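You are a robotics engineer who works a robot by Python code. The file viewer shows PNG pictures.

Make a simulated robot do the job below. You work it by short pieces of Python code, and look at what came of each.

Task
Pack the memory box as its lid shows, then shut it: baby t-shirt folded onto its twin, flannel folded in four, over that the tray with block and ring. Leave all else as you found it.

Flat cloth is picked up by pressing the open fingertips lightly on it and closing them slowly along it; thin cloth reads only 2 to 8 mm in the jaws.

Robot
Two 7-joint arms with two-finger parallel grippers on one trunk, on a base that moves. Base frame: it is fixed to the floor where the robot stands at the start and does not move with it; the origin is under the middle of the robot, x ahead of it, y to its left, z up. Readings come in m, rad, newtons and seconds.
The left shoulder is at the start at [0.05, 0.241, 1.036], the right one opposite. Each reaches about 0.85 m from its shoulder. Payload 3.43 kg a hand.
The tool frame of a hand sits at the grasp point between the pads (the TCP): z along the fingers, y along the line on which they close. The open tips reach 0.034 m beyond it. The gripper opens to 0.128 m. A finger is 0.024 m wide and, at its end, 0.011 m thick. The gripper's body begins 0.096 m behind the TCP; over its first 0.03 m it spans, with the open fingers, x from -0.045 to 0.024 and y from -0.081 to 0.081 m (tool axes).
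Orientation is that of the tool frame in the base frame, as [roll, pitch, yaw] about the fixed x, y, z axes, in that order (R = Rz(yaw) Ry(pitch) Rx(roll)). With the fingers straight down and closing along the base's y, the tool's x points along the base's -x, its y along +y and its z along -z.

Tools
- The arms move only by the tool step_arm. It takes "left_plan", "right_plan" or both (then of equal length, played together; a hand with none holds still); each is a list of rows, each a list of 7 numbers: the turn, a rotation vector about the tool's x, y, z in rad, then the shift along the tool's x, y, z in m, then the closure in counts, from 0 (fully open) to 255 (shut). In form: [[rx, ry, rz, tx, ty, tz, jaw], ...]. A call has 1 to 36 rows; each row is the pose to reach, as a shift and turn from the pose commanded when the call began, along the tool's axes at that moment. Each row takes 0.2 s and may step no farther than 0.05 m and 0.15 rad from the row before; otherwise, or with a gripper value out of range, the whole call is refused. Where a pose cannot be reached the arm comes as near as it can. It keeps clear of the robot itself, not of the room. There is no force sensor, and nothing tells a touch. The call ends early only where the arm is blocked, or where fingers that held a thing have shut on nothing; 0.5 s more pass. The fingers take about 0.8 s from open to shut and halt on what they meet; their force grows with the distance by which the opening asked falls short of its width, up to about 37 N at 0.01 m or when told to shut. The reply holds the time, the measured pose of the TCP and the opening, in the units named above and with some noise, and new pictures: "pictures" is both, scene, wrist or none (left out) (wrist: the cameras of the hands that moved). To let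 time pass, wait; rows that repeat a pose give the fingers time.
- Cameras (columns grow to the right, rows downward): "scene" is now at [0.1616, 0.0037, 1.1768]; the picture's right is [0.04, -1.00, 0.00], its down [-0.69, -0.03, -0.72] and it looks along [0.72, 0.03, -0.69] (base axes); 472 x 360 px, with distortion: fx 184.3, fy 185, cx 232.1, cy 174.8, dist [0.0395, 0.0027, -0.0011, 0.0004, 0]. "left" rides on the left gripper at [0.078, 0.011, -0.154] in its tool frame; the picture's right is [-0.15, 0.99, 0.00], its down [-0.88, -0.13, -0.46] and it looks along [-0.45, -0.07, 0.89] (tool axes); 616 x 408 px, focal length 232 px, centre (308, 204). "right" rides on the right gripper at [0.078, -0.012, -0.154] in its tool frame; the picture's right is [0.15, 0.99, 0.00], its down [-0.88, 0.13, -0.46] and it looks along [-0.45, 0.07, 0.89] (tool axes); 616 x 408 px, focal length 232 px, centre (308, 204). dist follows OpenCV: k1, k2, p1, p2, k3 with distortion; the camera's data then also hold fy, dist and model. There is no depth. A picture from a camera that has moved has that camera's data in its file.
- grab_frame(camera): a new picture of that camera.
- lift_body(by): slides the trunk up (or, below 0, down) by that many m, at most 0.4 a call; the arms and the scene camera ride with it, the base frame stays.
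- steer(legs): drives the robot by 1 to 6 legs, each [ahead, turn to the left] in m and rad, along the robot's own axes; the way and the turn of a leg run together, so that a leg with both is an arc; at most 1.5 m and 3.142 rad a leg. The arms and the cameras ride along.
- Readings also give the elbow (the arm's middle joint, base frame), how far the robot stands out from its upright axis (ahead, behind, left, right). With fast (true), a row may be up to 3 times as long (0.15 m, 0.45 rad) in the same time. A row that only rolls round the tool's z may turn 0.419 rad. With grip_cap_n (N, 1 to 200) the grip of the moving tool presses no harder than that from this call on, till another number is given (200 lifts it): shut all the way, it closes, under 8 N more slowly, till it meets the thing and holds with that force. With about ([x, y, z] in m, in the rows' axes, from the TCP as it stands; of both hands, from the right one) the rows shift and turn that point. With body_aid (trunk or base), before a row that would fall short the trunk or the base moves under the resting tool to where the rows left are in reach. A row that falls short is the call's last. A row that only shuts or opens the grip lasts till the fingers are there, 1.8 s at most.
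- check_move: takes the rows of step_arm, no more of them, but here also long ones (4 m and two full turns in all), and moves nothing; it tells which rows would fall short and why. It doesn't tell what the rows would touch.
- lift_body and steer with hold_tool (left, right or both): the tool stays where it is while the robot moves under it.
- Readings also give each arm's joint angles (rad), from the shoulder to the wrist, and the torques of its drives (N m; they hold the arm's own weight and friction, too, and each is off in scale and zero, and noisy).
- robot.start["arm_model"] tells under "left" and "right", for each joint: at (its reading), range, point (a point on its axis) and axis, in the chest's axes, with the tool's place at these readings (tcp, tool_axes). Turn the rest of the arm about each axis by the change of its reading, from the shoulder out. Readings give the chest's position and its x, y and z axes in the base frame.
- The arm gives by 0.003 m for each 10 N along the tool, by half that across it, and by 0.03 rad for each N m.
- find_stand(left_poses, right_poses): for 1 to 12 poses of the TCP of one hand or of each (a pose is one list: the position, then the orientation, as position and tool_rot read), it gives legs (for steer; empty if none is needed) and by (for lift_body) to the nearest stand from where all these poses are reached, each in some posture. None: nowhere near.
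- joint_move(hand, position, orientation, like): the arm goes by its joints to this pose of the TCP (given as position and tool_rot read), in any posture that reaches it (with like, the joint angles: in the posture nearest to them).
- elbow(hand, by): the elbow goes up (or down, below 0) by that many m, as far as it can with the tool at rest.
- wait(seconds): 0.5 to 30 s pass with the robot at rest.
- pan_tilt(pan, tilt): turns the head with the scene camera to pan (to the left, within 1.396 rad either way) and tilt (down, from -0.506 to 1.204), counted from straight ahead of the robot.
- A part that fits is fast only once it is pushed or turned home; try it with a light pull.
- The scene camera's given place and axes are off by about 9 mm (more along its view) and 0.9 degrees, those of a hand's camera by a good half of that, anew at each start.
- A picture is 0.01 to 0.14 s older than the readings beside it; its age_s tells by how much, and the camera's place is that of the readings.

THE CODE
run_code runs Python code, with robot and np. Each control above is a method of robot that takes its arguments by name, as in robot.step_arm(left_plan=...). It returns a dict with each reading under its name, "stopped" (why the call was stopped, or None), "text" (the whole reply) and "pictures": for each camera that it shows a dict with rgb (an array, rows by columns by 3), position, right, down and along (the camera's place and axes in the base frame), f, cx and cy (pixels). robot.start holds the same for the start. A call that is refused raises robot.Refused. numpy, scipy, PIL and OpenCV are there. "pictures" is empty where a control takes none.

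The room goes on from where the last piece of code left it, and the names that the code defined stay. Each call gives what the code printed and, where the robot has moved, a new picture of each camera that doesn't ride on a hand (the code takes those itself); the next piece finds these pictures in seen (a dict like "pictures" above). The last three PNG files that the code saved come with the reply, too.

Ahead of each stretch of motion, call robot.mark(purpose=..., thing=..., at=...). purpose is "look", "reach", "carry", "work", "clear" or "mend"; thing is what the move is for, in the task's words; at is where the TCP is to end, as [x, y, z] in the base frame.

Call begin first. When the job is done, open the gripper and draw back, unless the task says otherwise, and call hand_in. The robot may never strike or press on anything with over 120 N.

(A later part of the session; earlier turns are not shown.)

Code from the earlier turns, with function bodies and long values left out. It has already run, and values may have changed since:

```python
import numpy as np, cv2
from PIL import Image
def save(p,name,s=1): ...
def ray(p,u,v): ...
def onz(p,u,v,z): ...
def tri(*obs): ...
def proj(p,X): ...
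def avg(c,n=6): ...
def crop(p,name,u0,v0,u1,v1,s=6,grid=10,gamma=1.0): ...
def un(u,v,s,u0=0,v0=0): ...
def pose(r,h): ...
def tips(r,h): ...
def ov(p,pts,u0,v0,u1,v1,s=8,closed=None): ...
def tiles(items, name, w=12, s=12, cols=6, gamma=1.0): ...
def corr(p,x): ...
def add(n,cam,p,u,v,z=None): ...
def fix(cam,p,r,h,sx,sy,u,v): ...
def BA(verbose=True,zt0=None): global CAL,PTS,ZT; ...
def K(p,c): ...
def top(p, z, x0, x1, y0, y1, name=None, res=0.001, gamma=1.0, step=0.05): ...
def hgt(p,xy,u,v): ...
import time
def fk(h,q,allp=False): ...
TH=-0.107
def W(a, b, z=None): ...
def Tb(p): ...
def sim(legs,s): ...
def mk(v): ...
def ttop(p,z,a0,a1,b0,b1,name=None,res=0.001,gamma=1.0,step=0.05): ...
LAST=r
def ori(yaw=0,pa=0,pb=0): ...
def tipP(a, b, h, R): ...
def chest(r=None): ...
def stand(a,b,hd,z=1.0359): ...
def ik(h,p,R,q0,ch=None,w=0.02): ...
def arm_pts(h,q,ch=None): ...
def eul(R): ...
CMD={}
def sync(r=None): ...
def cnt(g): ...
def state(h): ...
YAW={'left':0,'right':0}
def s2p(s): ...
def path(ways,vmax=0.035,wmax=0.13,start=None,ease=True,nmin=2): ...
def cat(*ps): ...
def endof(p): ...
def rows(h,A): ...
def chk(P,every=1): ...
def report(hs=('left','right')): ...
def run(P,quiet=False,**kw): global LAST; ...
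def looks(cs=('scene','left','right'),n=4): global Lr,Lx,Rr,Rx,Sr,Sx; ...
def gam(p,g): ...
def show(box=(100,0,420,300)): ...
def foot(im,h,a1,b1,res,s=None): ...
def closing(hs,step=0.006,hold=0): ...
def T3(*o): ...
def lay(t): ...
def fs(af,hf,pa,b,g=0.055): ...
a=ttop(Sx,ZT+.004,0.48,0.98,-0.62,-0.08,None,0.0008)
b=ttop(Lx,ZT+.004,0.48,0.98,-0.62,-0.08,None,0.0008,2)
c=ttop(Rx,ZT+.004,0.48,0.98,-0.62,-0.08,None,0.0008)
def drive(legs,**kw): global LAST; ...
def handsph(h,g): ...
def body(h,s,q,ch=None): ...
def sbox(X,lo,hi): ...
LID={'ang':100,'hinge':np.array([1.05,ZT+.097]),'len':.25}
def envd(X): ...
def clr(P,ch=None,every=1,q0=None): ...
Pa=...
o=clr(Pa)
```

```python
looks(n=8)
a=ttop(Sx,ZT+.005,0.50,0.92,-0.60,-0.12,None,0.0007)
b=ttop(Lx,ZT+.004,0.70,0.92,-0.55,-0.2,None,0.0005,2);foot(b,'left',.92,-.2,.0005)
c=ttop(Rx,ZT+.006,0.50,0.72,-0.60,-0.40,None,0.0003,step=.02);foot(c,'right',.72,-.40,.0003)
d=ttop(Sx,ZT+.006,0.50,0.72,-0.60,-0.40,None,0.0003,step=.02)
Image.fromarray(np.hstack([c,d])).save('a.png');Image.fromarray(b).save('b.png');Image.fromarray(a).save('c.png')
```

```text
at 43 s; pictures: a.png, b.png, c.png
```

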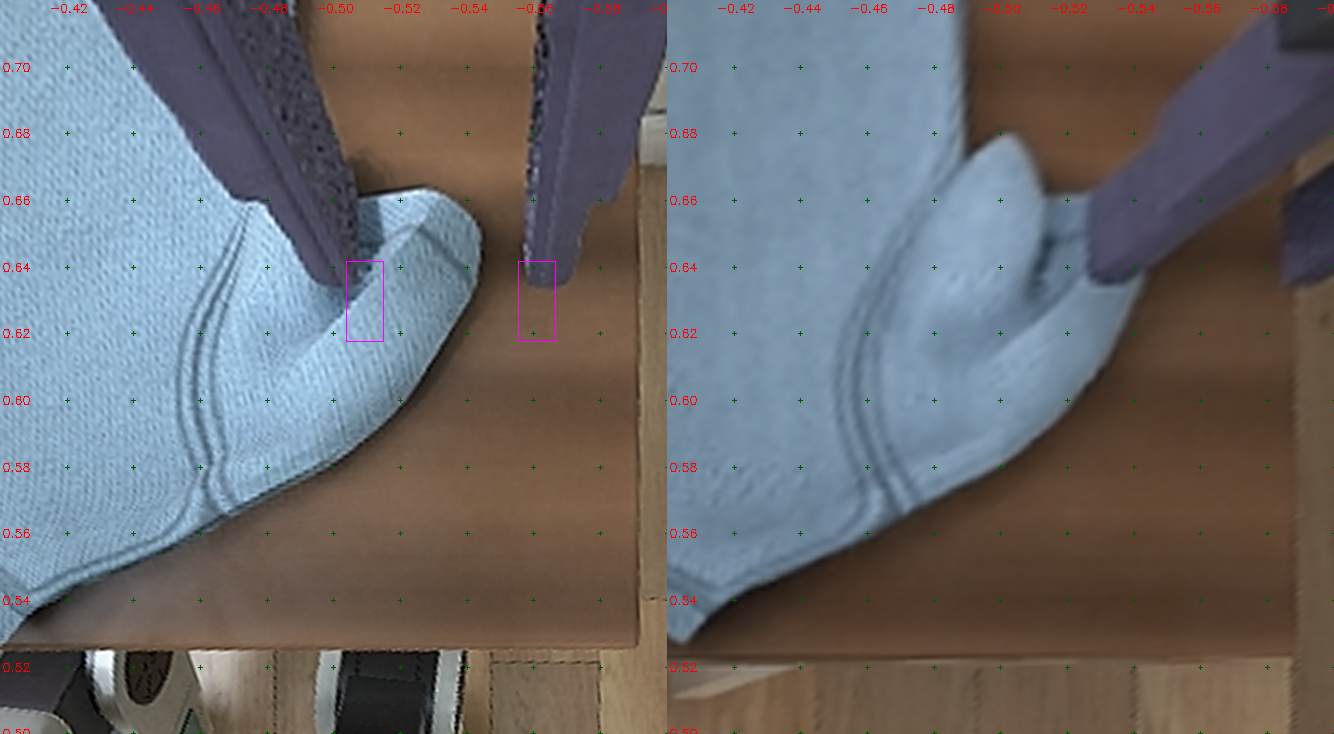

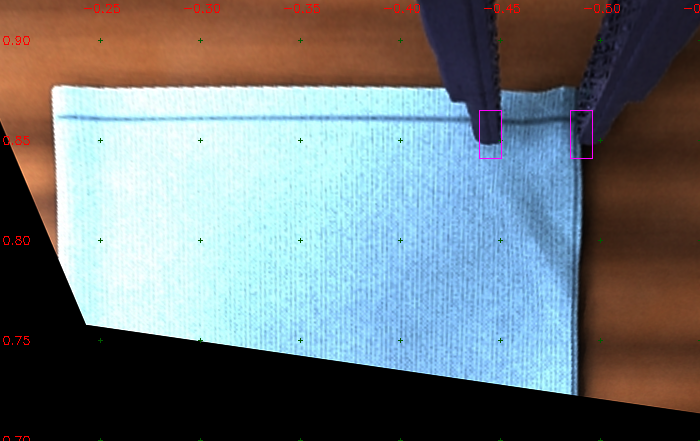

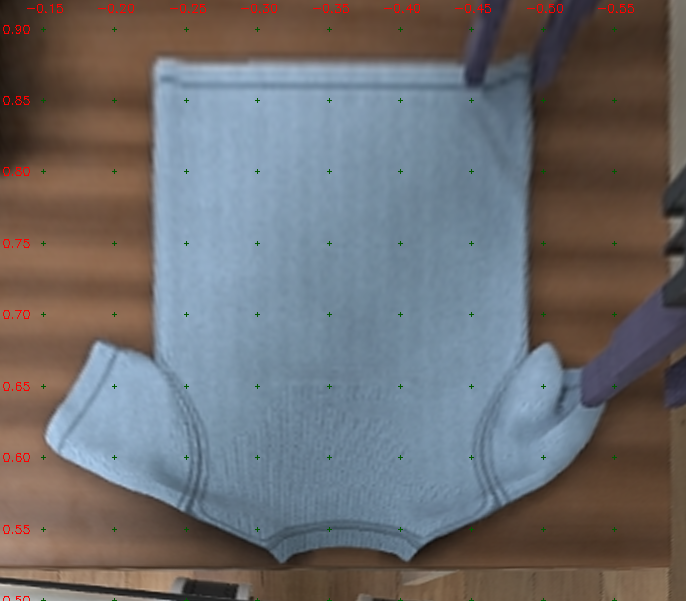

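```python
BC=-0.359
def pinch(spec,n=4):
    """spec: hand -> (state6, gap, (da,db) drift of the centre while closing)"""
    P={}
    for h,(s,g,d) in spec.items():
        A=[]
        for x in list(np.linspace(g,0.013,n+1)[1:])+[0.0,0.0,0.0]:
            k=(g-max(x,0.004))/(g-0.004);t=np.array(s,float);t[:2]+=np.array(d)*k
            A.append(np.r_[t,x])
        P[h]=np.array(A[:-2])
    return P
sL=(0.853,-0.469,0.001,0,0,0);sR=(0.634,-0.529,0.002,0,0,0)
P1=path({'left':[(0.853,-0.469,0.012,0,0,0,.033),sL+(.033,)],'right':[(0.634,-0.529,0.025,0,0,0,.038),sR+(.038,)]},vmax=.014)
P2=pinch({'left':(sL,.033,(0,.013)),'right':(sR,.038,(0,.006))})
P=cat(P1,{h:P1[h][-1:] for h in P1},P2)
robot.mark(purpose="reach",thing="baby t-shirt (right hem corner and sleeve)",at=list(s2p(P['right'][-1])[0]))
if chk(P).startswith('every'): run(P)
show((120,100,440,360))
```

```text
every row is in reach
t 45.7 rows 12 wall 51.0 chest z 1.0367 []
left tip [ 0.8528 -0.4568  0.0043] err [-0.0003 -0.0006  0.0033] rot 0.005 gap 0.0044 q [1.775, -0.227, -1.944, 0.812, 2.011, -1.414, 1.061] tq [11.87, 2.27, 2.55, -1.46] elb [ 0.6928 -0.2042  1.09  ]
right tip [ 0.6345 -0.5231  0.0047] err [ 0.0004 -0.0002  0.0027] rot 0.007 gap 0.0039 q [1.876, 0.859, -1.833, 2.337, -1.449, 1.408, -1.798] tq [7.45, -2.92, 3.1, -1.62] elb [ 0.5485 -0.809   1.097 ]
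at 46 s; pictures: scene, a.png, b.png, c.png
```

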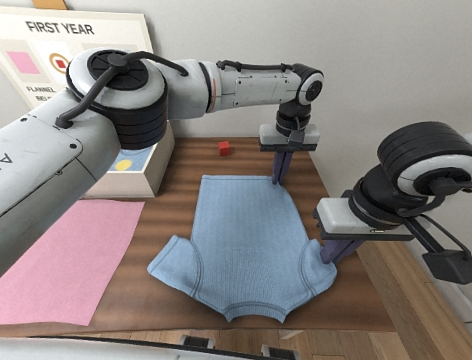

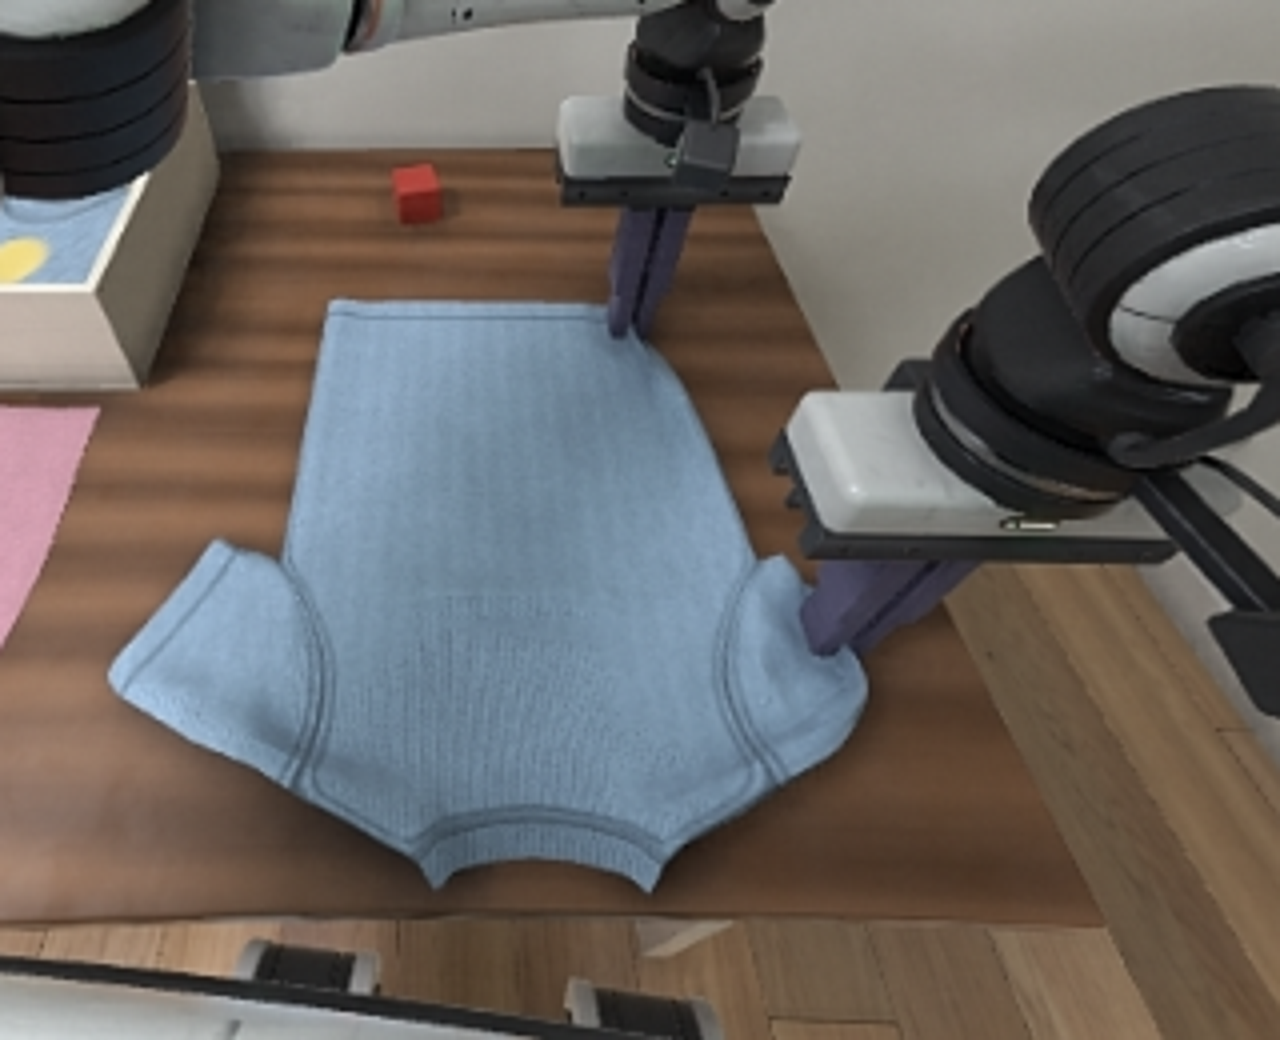

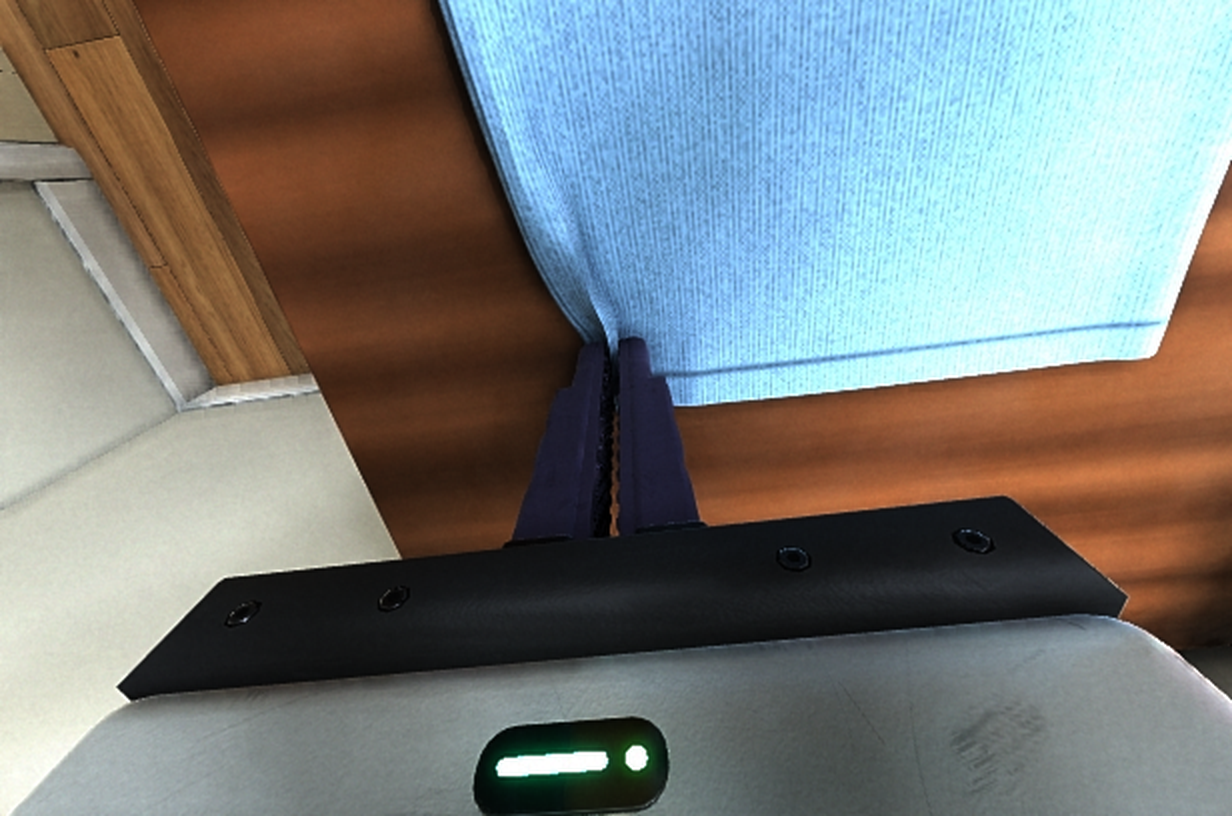

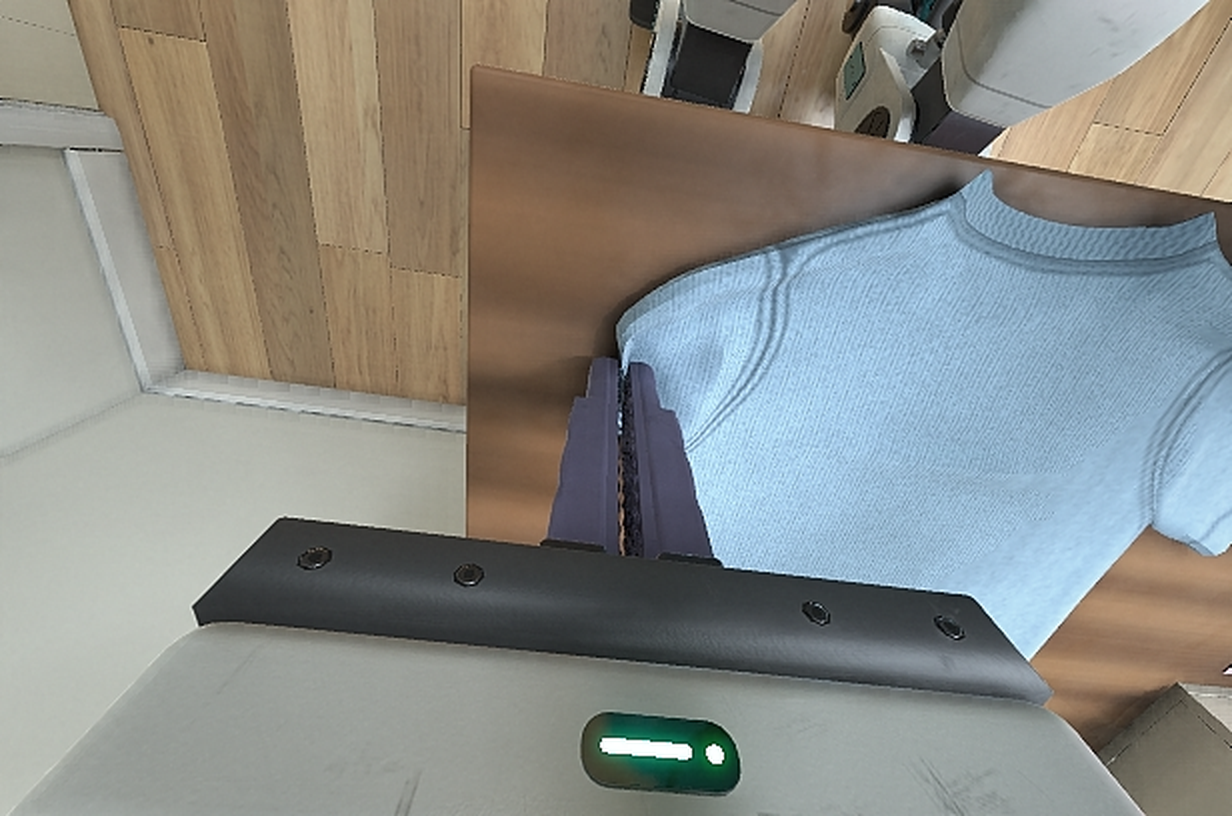

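```python
P=path({'left':[(0.853,-0.456,0.016,0,0,-5),(0.853,-0.448,0.030,0,0,-14),(0.853,-0.434,0.028,0,0,-22),(0.853,-0.424,0.017,0,0,-26)],
        'right':[(0.632,-0.503,0.05,0,0,-2),(0.63,-0.447,0.083,0,0,-6),(0.628,-0.39,0.062,0,0,-11),(0.626,-0.357,0.02,0,0,-15)]},vmax=.022)
o=clr(P,every=2)
robot.mark(purpose="work",thing="baby t-shirt: fold the right side in",at=list(s2p(P['right'][-1])[0]))
if o[:,1].min()>.02 and chk(P).startswith('every'): run(P)
show((120,100,440,360))
```

```text
min arm-arm 0.067@8 box 0.152@12 lid 0.237@12 wall 0.191@10 ikerr 0.0002@12
every row is in reach
t 48.7 rows 13 wall 66.0 chest z 1.0368 []
left tip [ 0.8532 -0.4241  0.0169] err [ 0.0001 -0.0001 -0.0001] rot 0.003 gap 0.0044 q [1.752, 0.302, -1.838, 1.393, 1.997, -0.99, 1.068] tq [13.87, 0.71, 6.41, -1.78] elb [ 0.7138 -0.044   1.086 ]
right tip [ 0.6263 -0.3565  0.0197] err [ 0.0004  0.0005 -0.0003] rot 0.004 gap 0.0039 q [1.967, -0.017, -1.799, 1.902, -1.213, 1.494, -1.426] tq [10.75, 2.35, 5.24, -2.47] elb [ 0.6508 -0.5718  1.152 ]
at 49 s; pictures: scene, a.png, b.png, c.png
```

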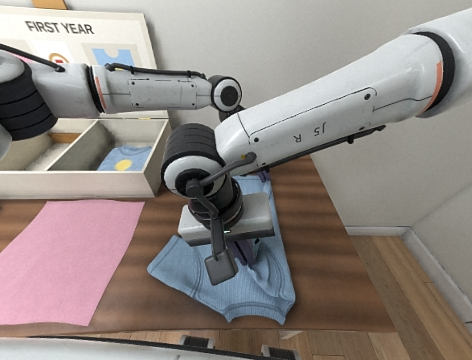

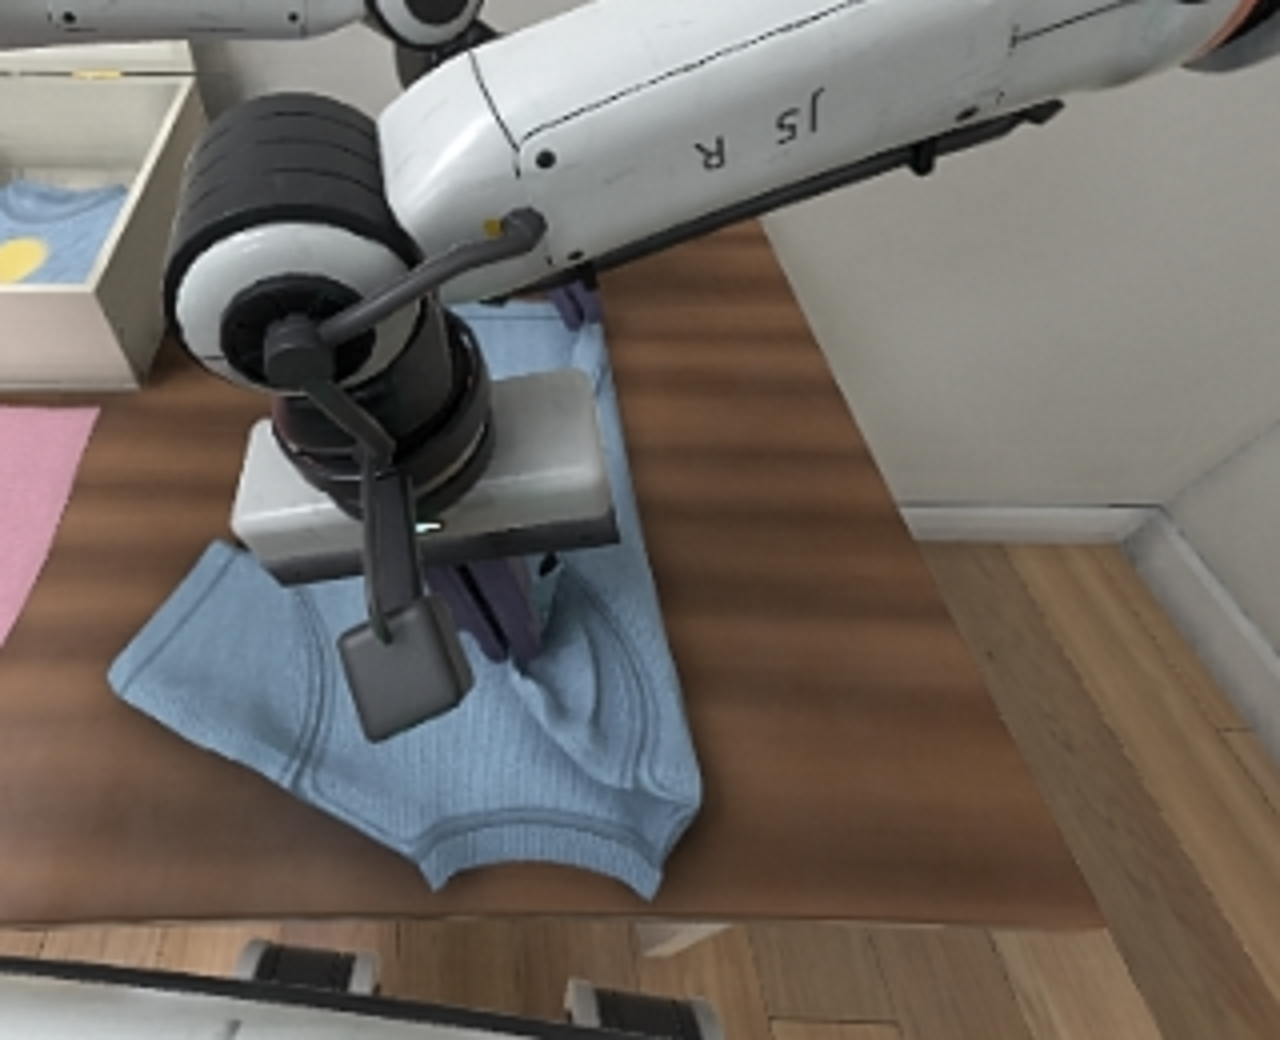

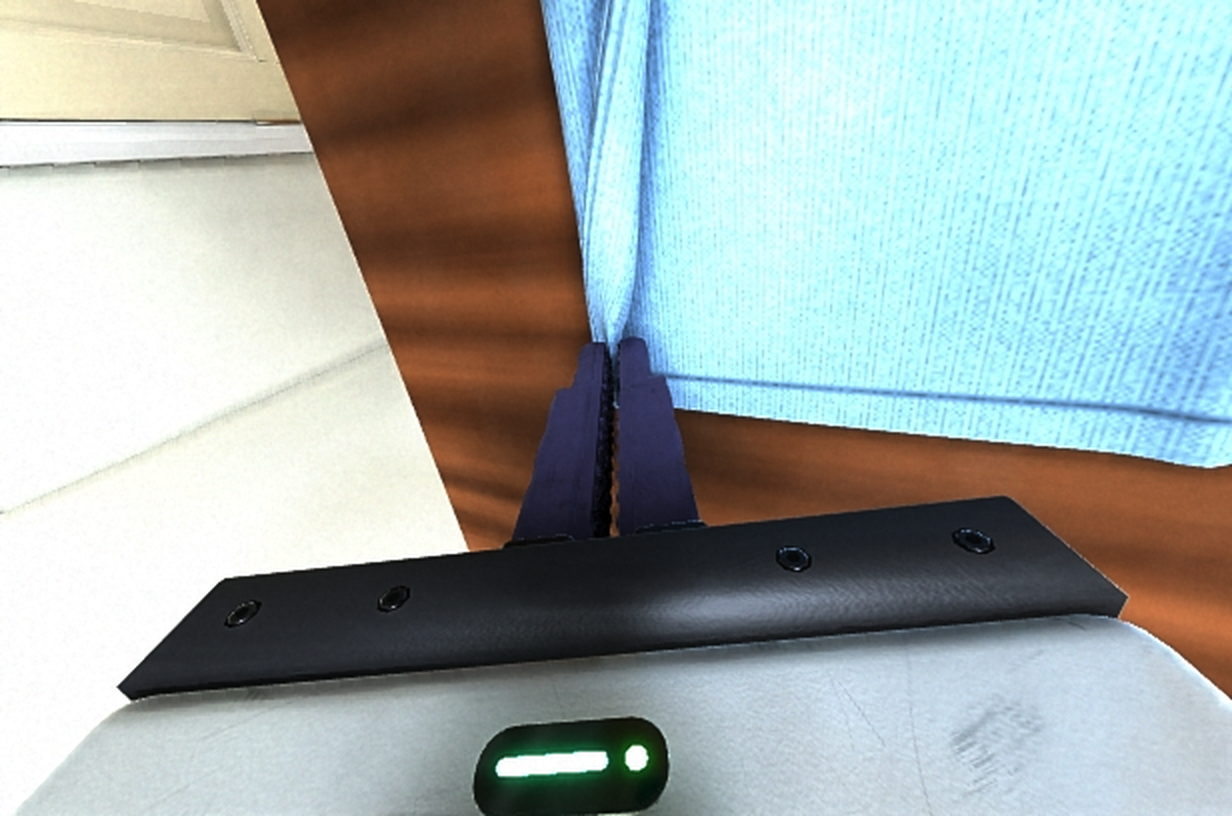

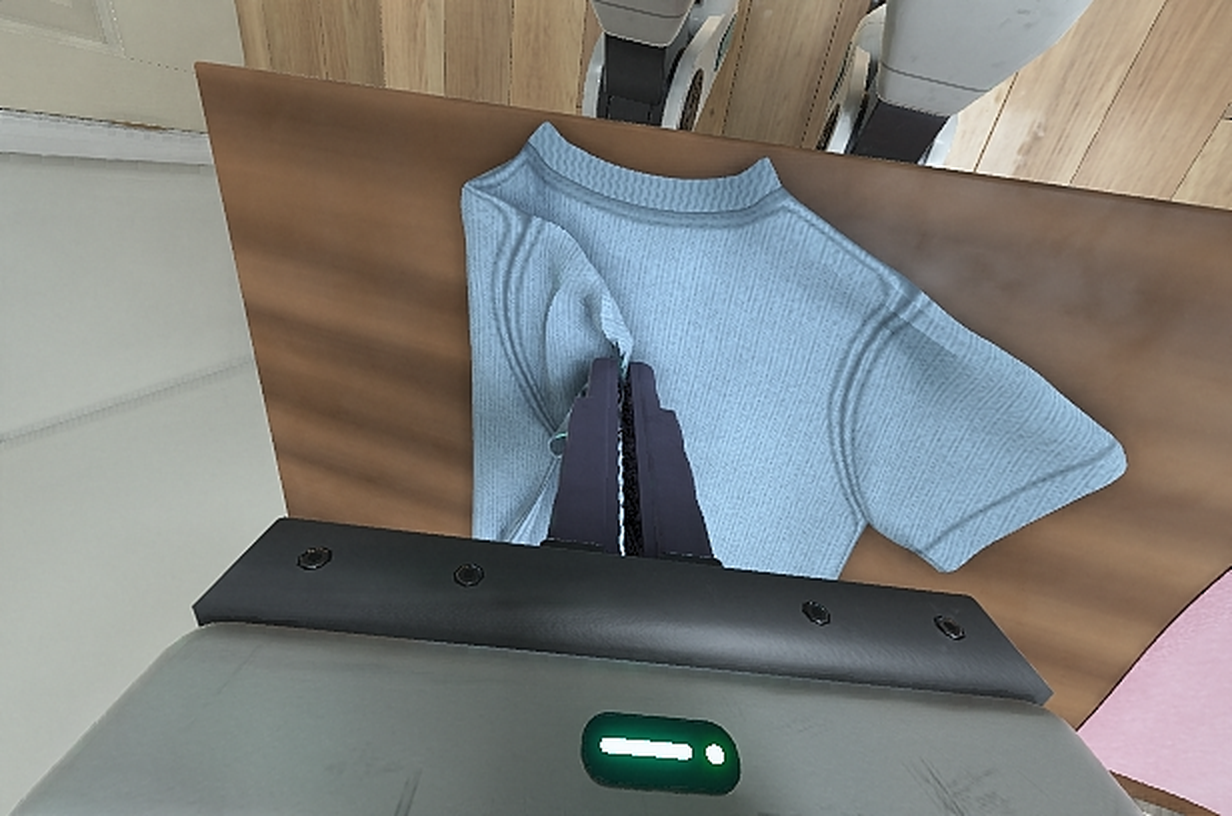

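```python
def tops(a0,a1,b0,b1,z=.006,res=0.0007,cs='SLR',name='a.png',n=6):
    looks(n=n);I=[]
    for c,p,g in(('S',Sx,1),('L',Lx,2),('R',Rx,1)):
        if c in cs:
            im=ttop(p,ZT+z,a0,a1,b0,b1,None,res,g)
            for h in CMD: foot(im,h,a1,b1,res)
            I.append(im)
    Image.fromarray(np.hstack(I)).save(name)
tops(0.50,0.92,-0.50,-0.20,0.008,0.0006)
```

```text
at 49 s; pictures: a.png
```

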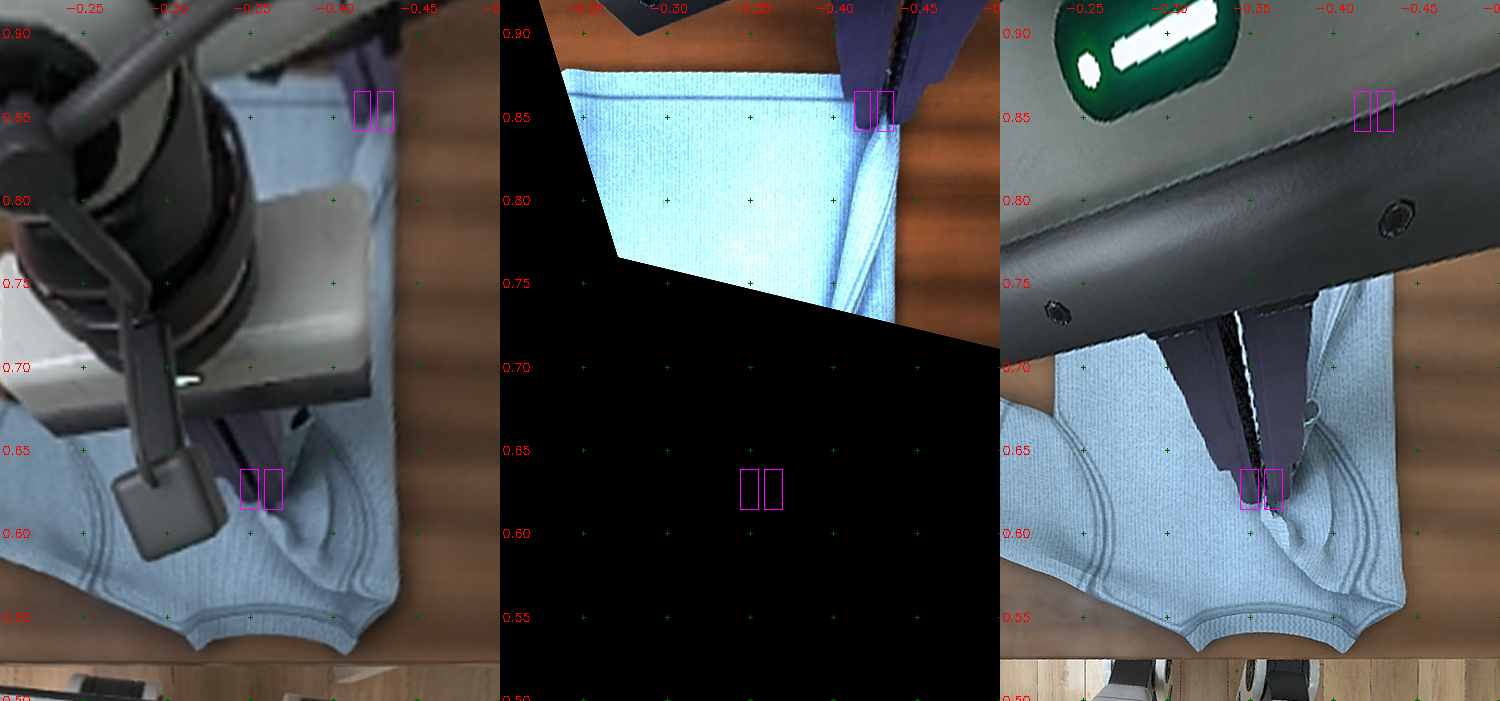

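```python
robot.mark(purpose="clear",thing="baby t-shirt (right side)",at=list(CMD['right'][0]))
P={'left':np.array([[0.853,-0.425,0.017,0,0,-19,.022],[0.853,-0.427,0.016,0,0,-12,.032],[0.853,-0.429,0.015,0,0,-5,.036]]),
   'right':np.array([[0.626,-0.357,0.020,0,0,-11,.022],[0.627,-0.359,0.019,0,0,-7,.038],[0.628,-0.361,0.018,0,0,-3,.046]])}
run(P);time.sleep(.4)
show((120,100,440,360))
```

```text
t 49.8 rows 3 wall 24.0 chest z 1.0367 []
left tip [ 0.853  -0.4279  0.0149] err [-0.      0.001  -0.0001] rot 0.004 gap 0.0363 q [1.817, -0.031, -1.906, 1.068, 1.99, -1.326, 1.117] tq [14.84, 1.65, 5.0, -1.88] elb [ 0.7077 -0.1463  1.106 ]
right tip [ 0.6277 -0.3602  0.0185] err [-0.0003  0.0007  0.0005] rot 0.005 gap 0.0467 q [1.934, 0.197, -1.77, 2.07, -1.304, 1.346, -1.438] tq [10.45, 1.03, 5.49, -2.2] elb [ 0.6458 -0.6377  1.142 ]
at 50 s; pictures: scene, a.png, b.png, c.png
```

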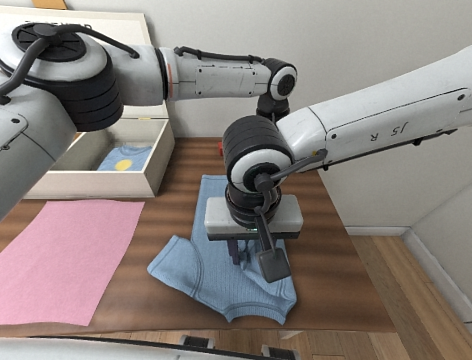

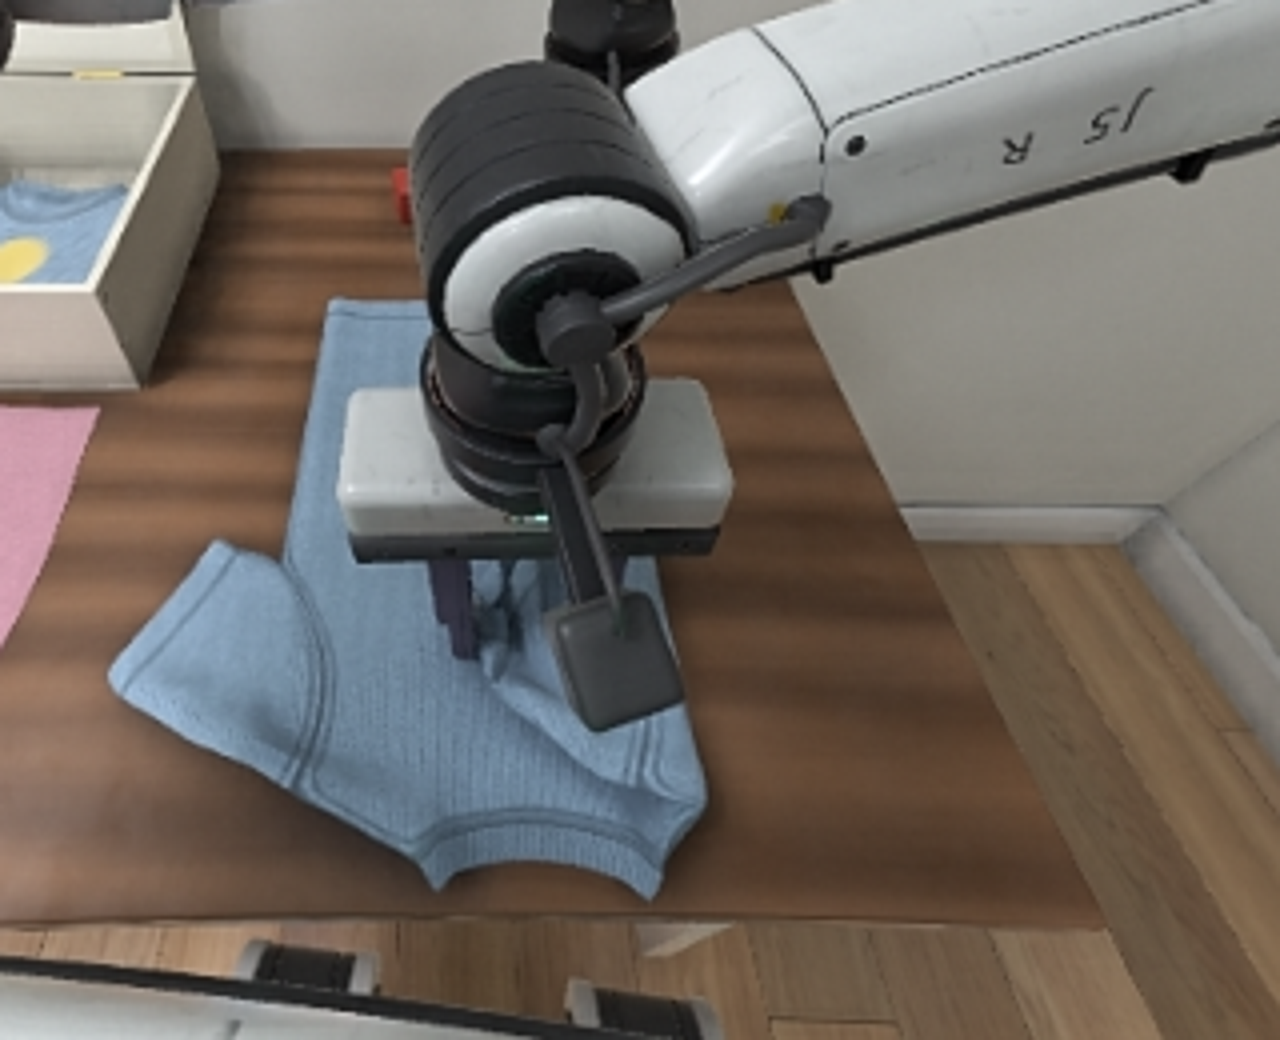

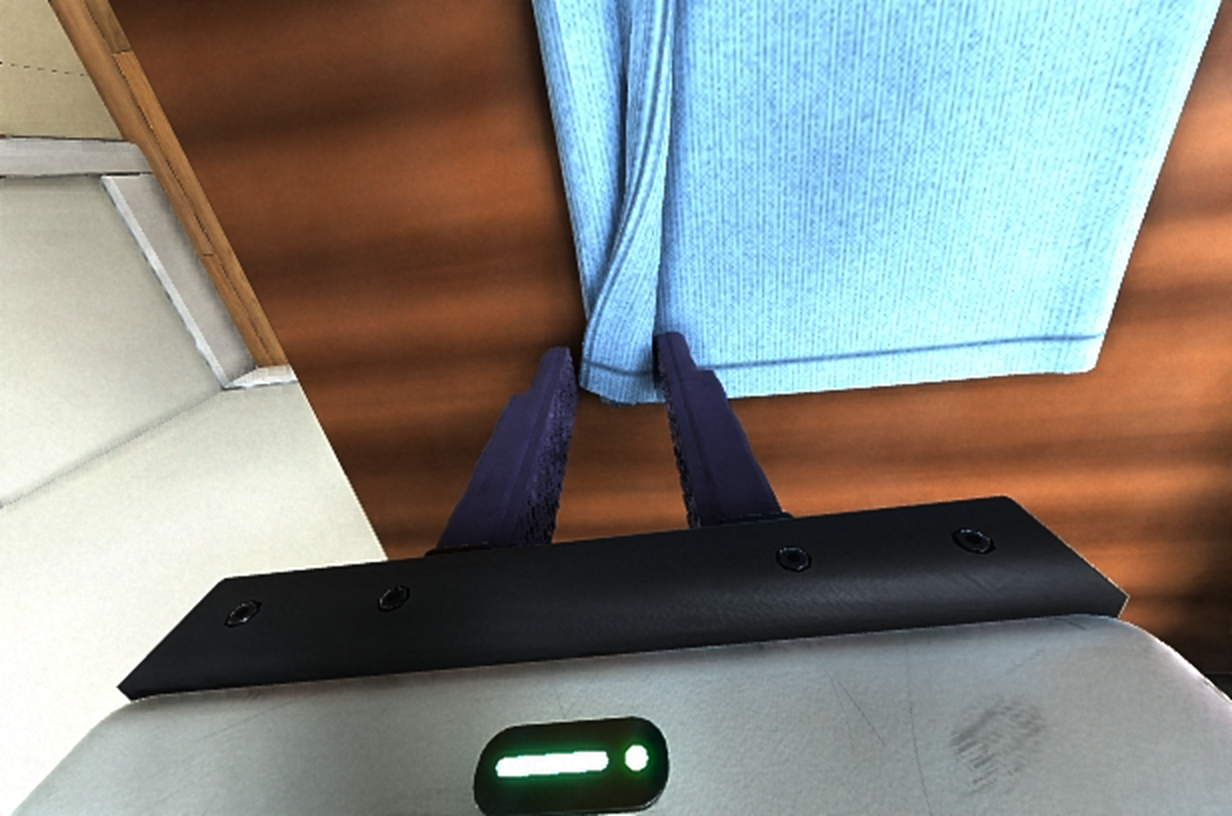

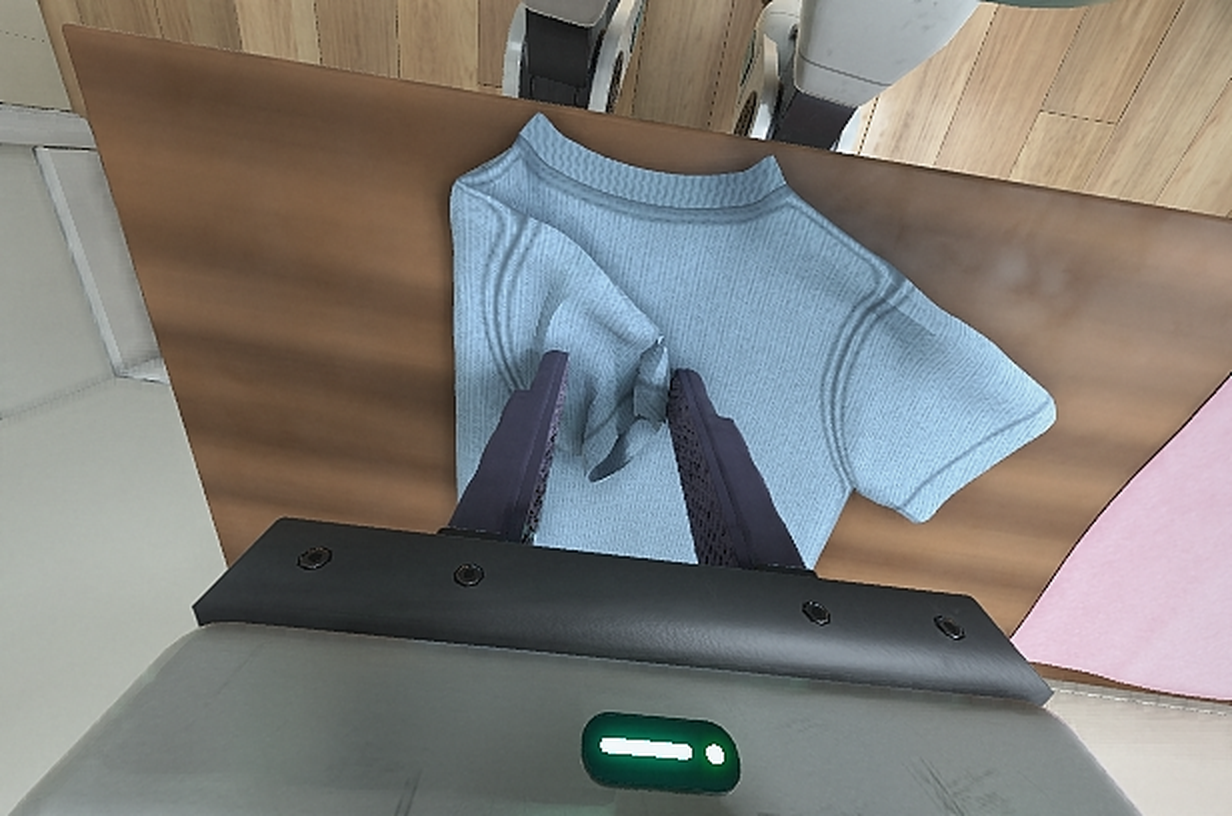

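```python
P=path({'left':[(0.853,-0.427,0.0115,0,0,0),(0.853,-0.41,0.0115,0,0,0),(0.853,-0.385,0.012,0,0,0),(0.853,-0.355,0.012,0,0,0),(0.853,-0.338,0.028,0,0,0)],
        'right':[(0.632,-0.358,0.015,0,0,0),(0.634,-0.342,0.014,0,0,0),(0.634,-0.317,0.013,0,0,0),(0.634,-0.29,0.013,0,0,0),(0.634,-0.275,0.03,0,0,0)]},vmax=.012,wmax=.06)
o=clr(P,every=2)
robot.mark(purpose="work",thing="baby t-shirt: stroke the right flap flat",at=list(s2p(P['right'][-1])[0]))
if o[:,1].min()>.02 and chk(P).startswith('every'): run(P)
time.sleep(.3)
show((120,100,440,360))
```

```text
min arm-arm 0.055@2 box 0.159@11 lid 0.237@11 wall 0.191@2 ikerr 0.0001@11
every row is in reach
t 52.7 rows 12 wall 60.4 chest z 1.0356 []
left tip [ 0.8532 -0.3376  0.0282] err [0.0001 0.0004 0.0002] rot 0.003 gap 0.0363 q [1.913, 0.173, -1.969, 1.299, 1.993, -1.358, 1.112] tq [14.41, 0.49, 5.4, -2.72] elb [ 0.7048 -0.0822  1.132 ]
right tip [ 0.6337 -0.2747  0.0298] err [-0.0003  0.0003 -0.0002] rot 0.003 gap 0.0467 q [1.925, -0.028, -1.709, 1.84, -1.264, 1.344, -1.428] tq [11.08, 1.69, 5.48, -2.68] elb [ 0.6544 -0.5684  1.14  ]
at 53 s; pictures: scene, a.png, b.png, c.png
```

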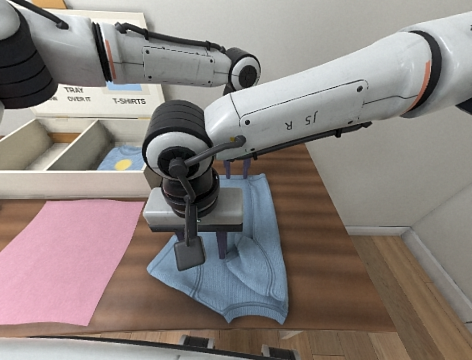

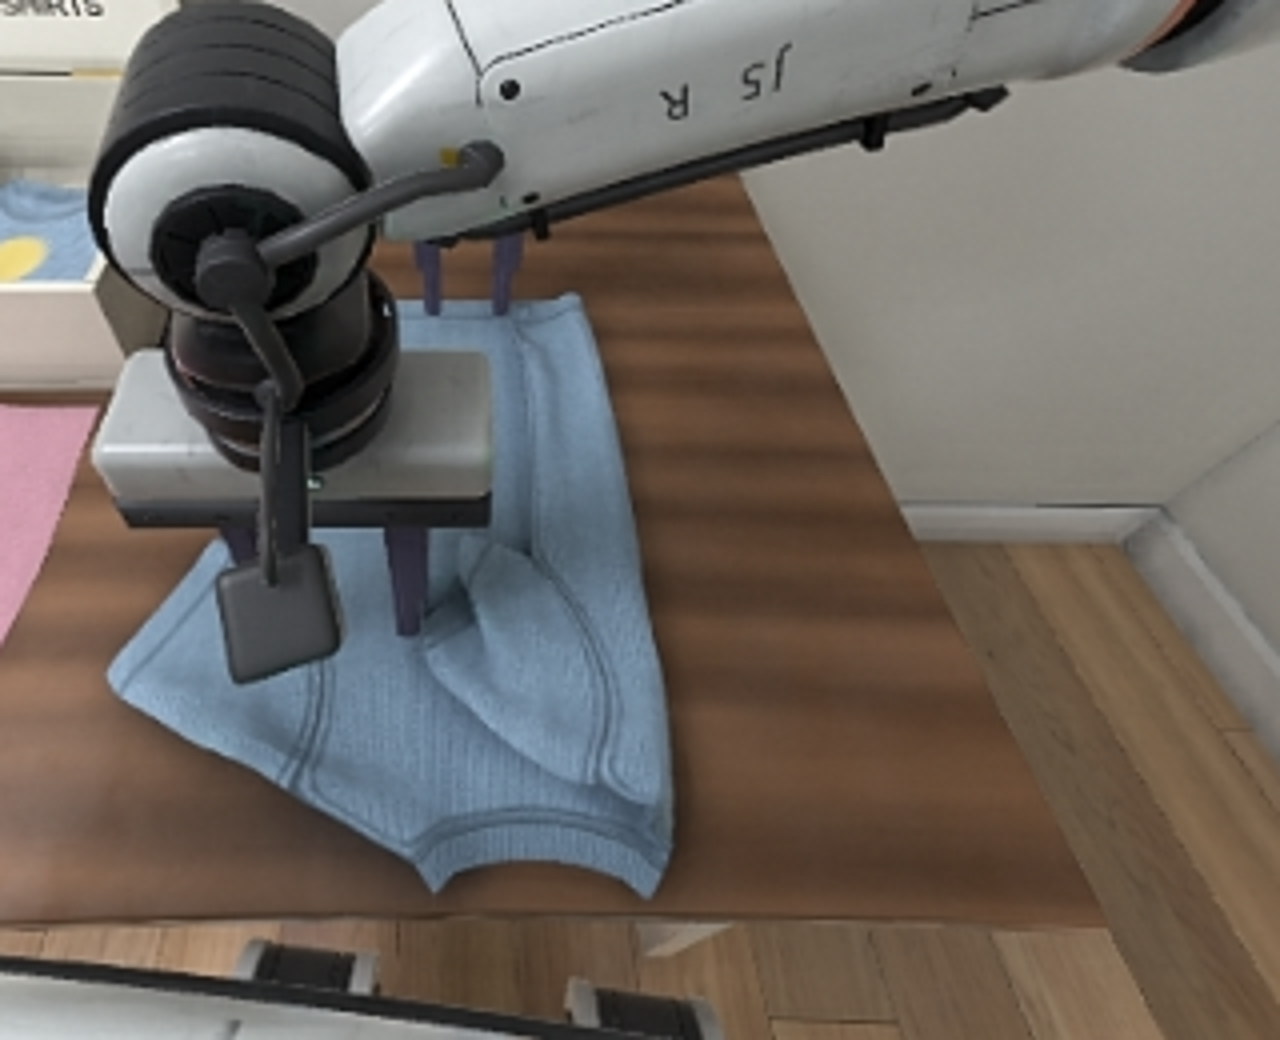

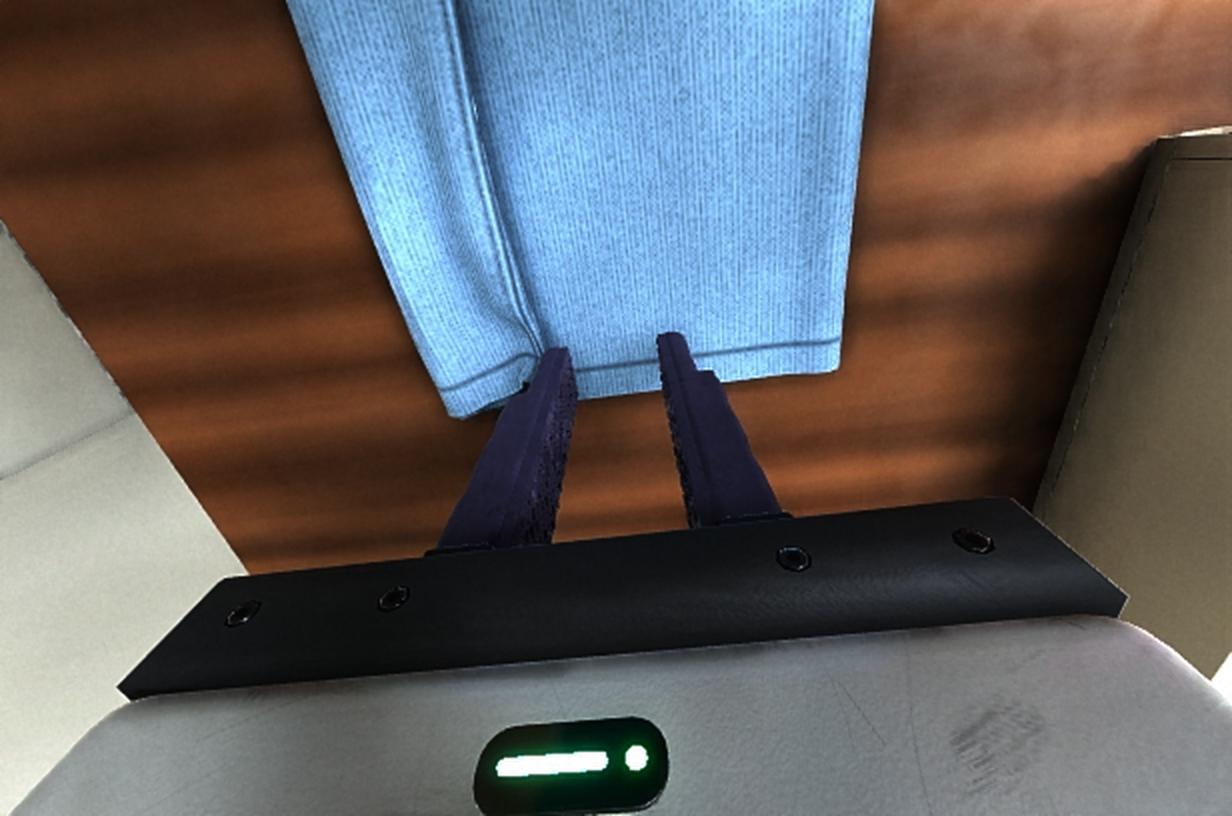

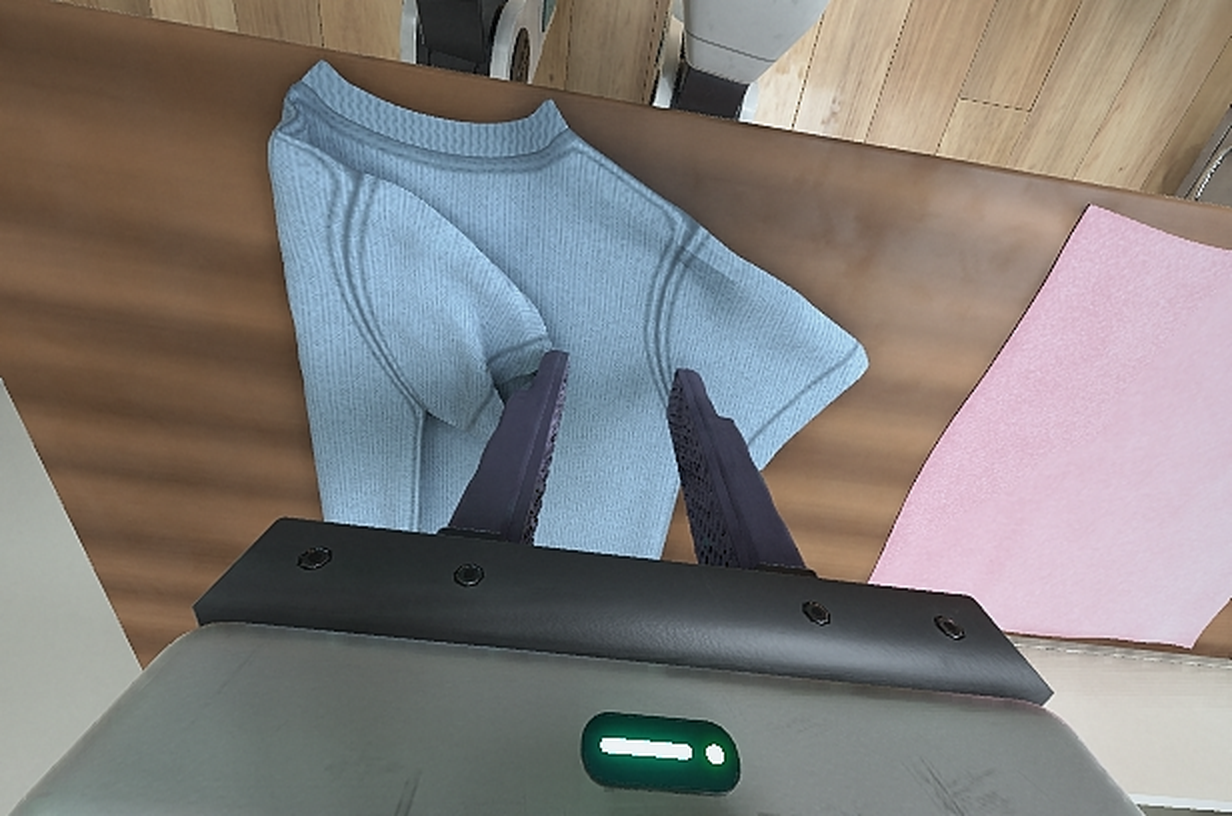

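```python
tops(0.50,0.92,-0.46,-0.14,0.008,0.0006)
crop(Lx,'b.png',170,60,330,220,7,0,2)
```

```text
at 53 s; pictures: a.png, b.png
```

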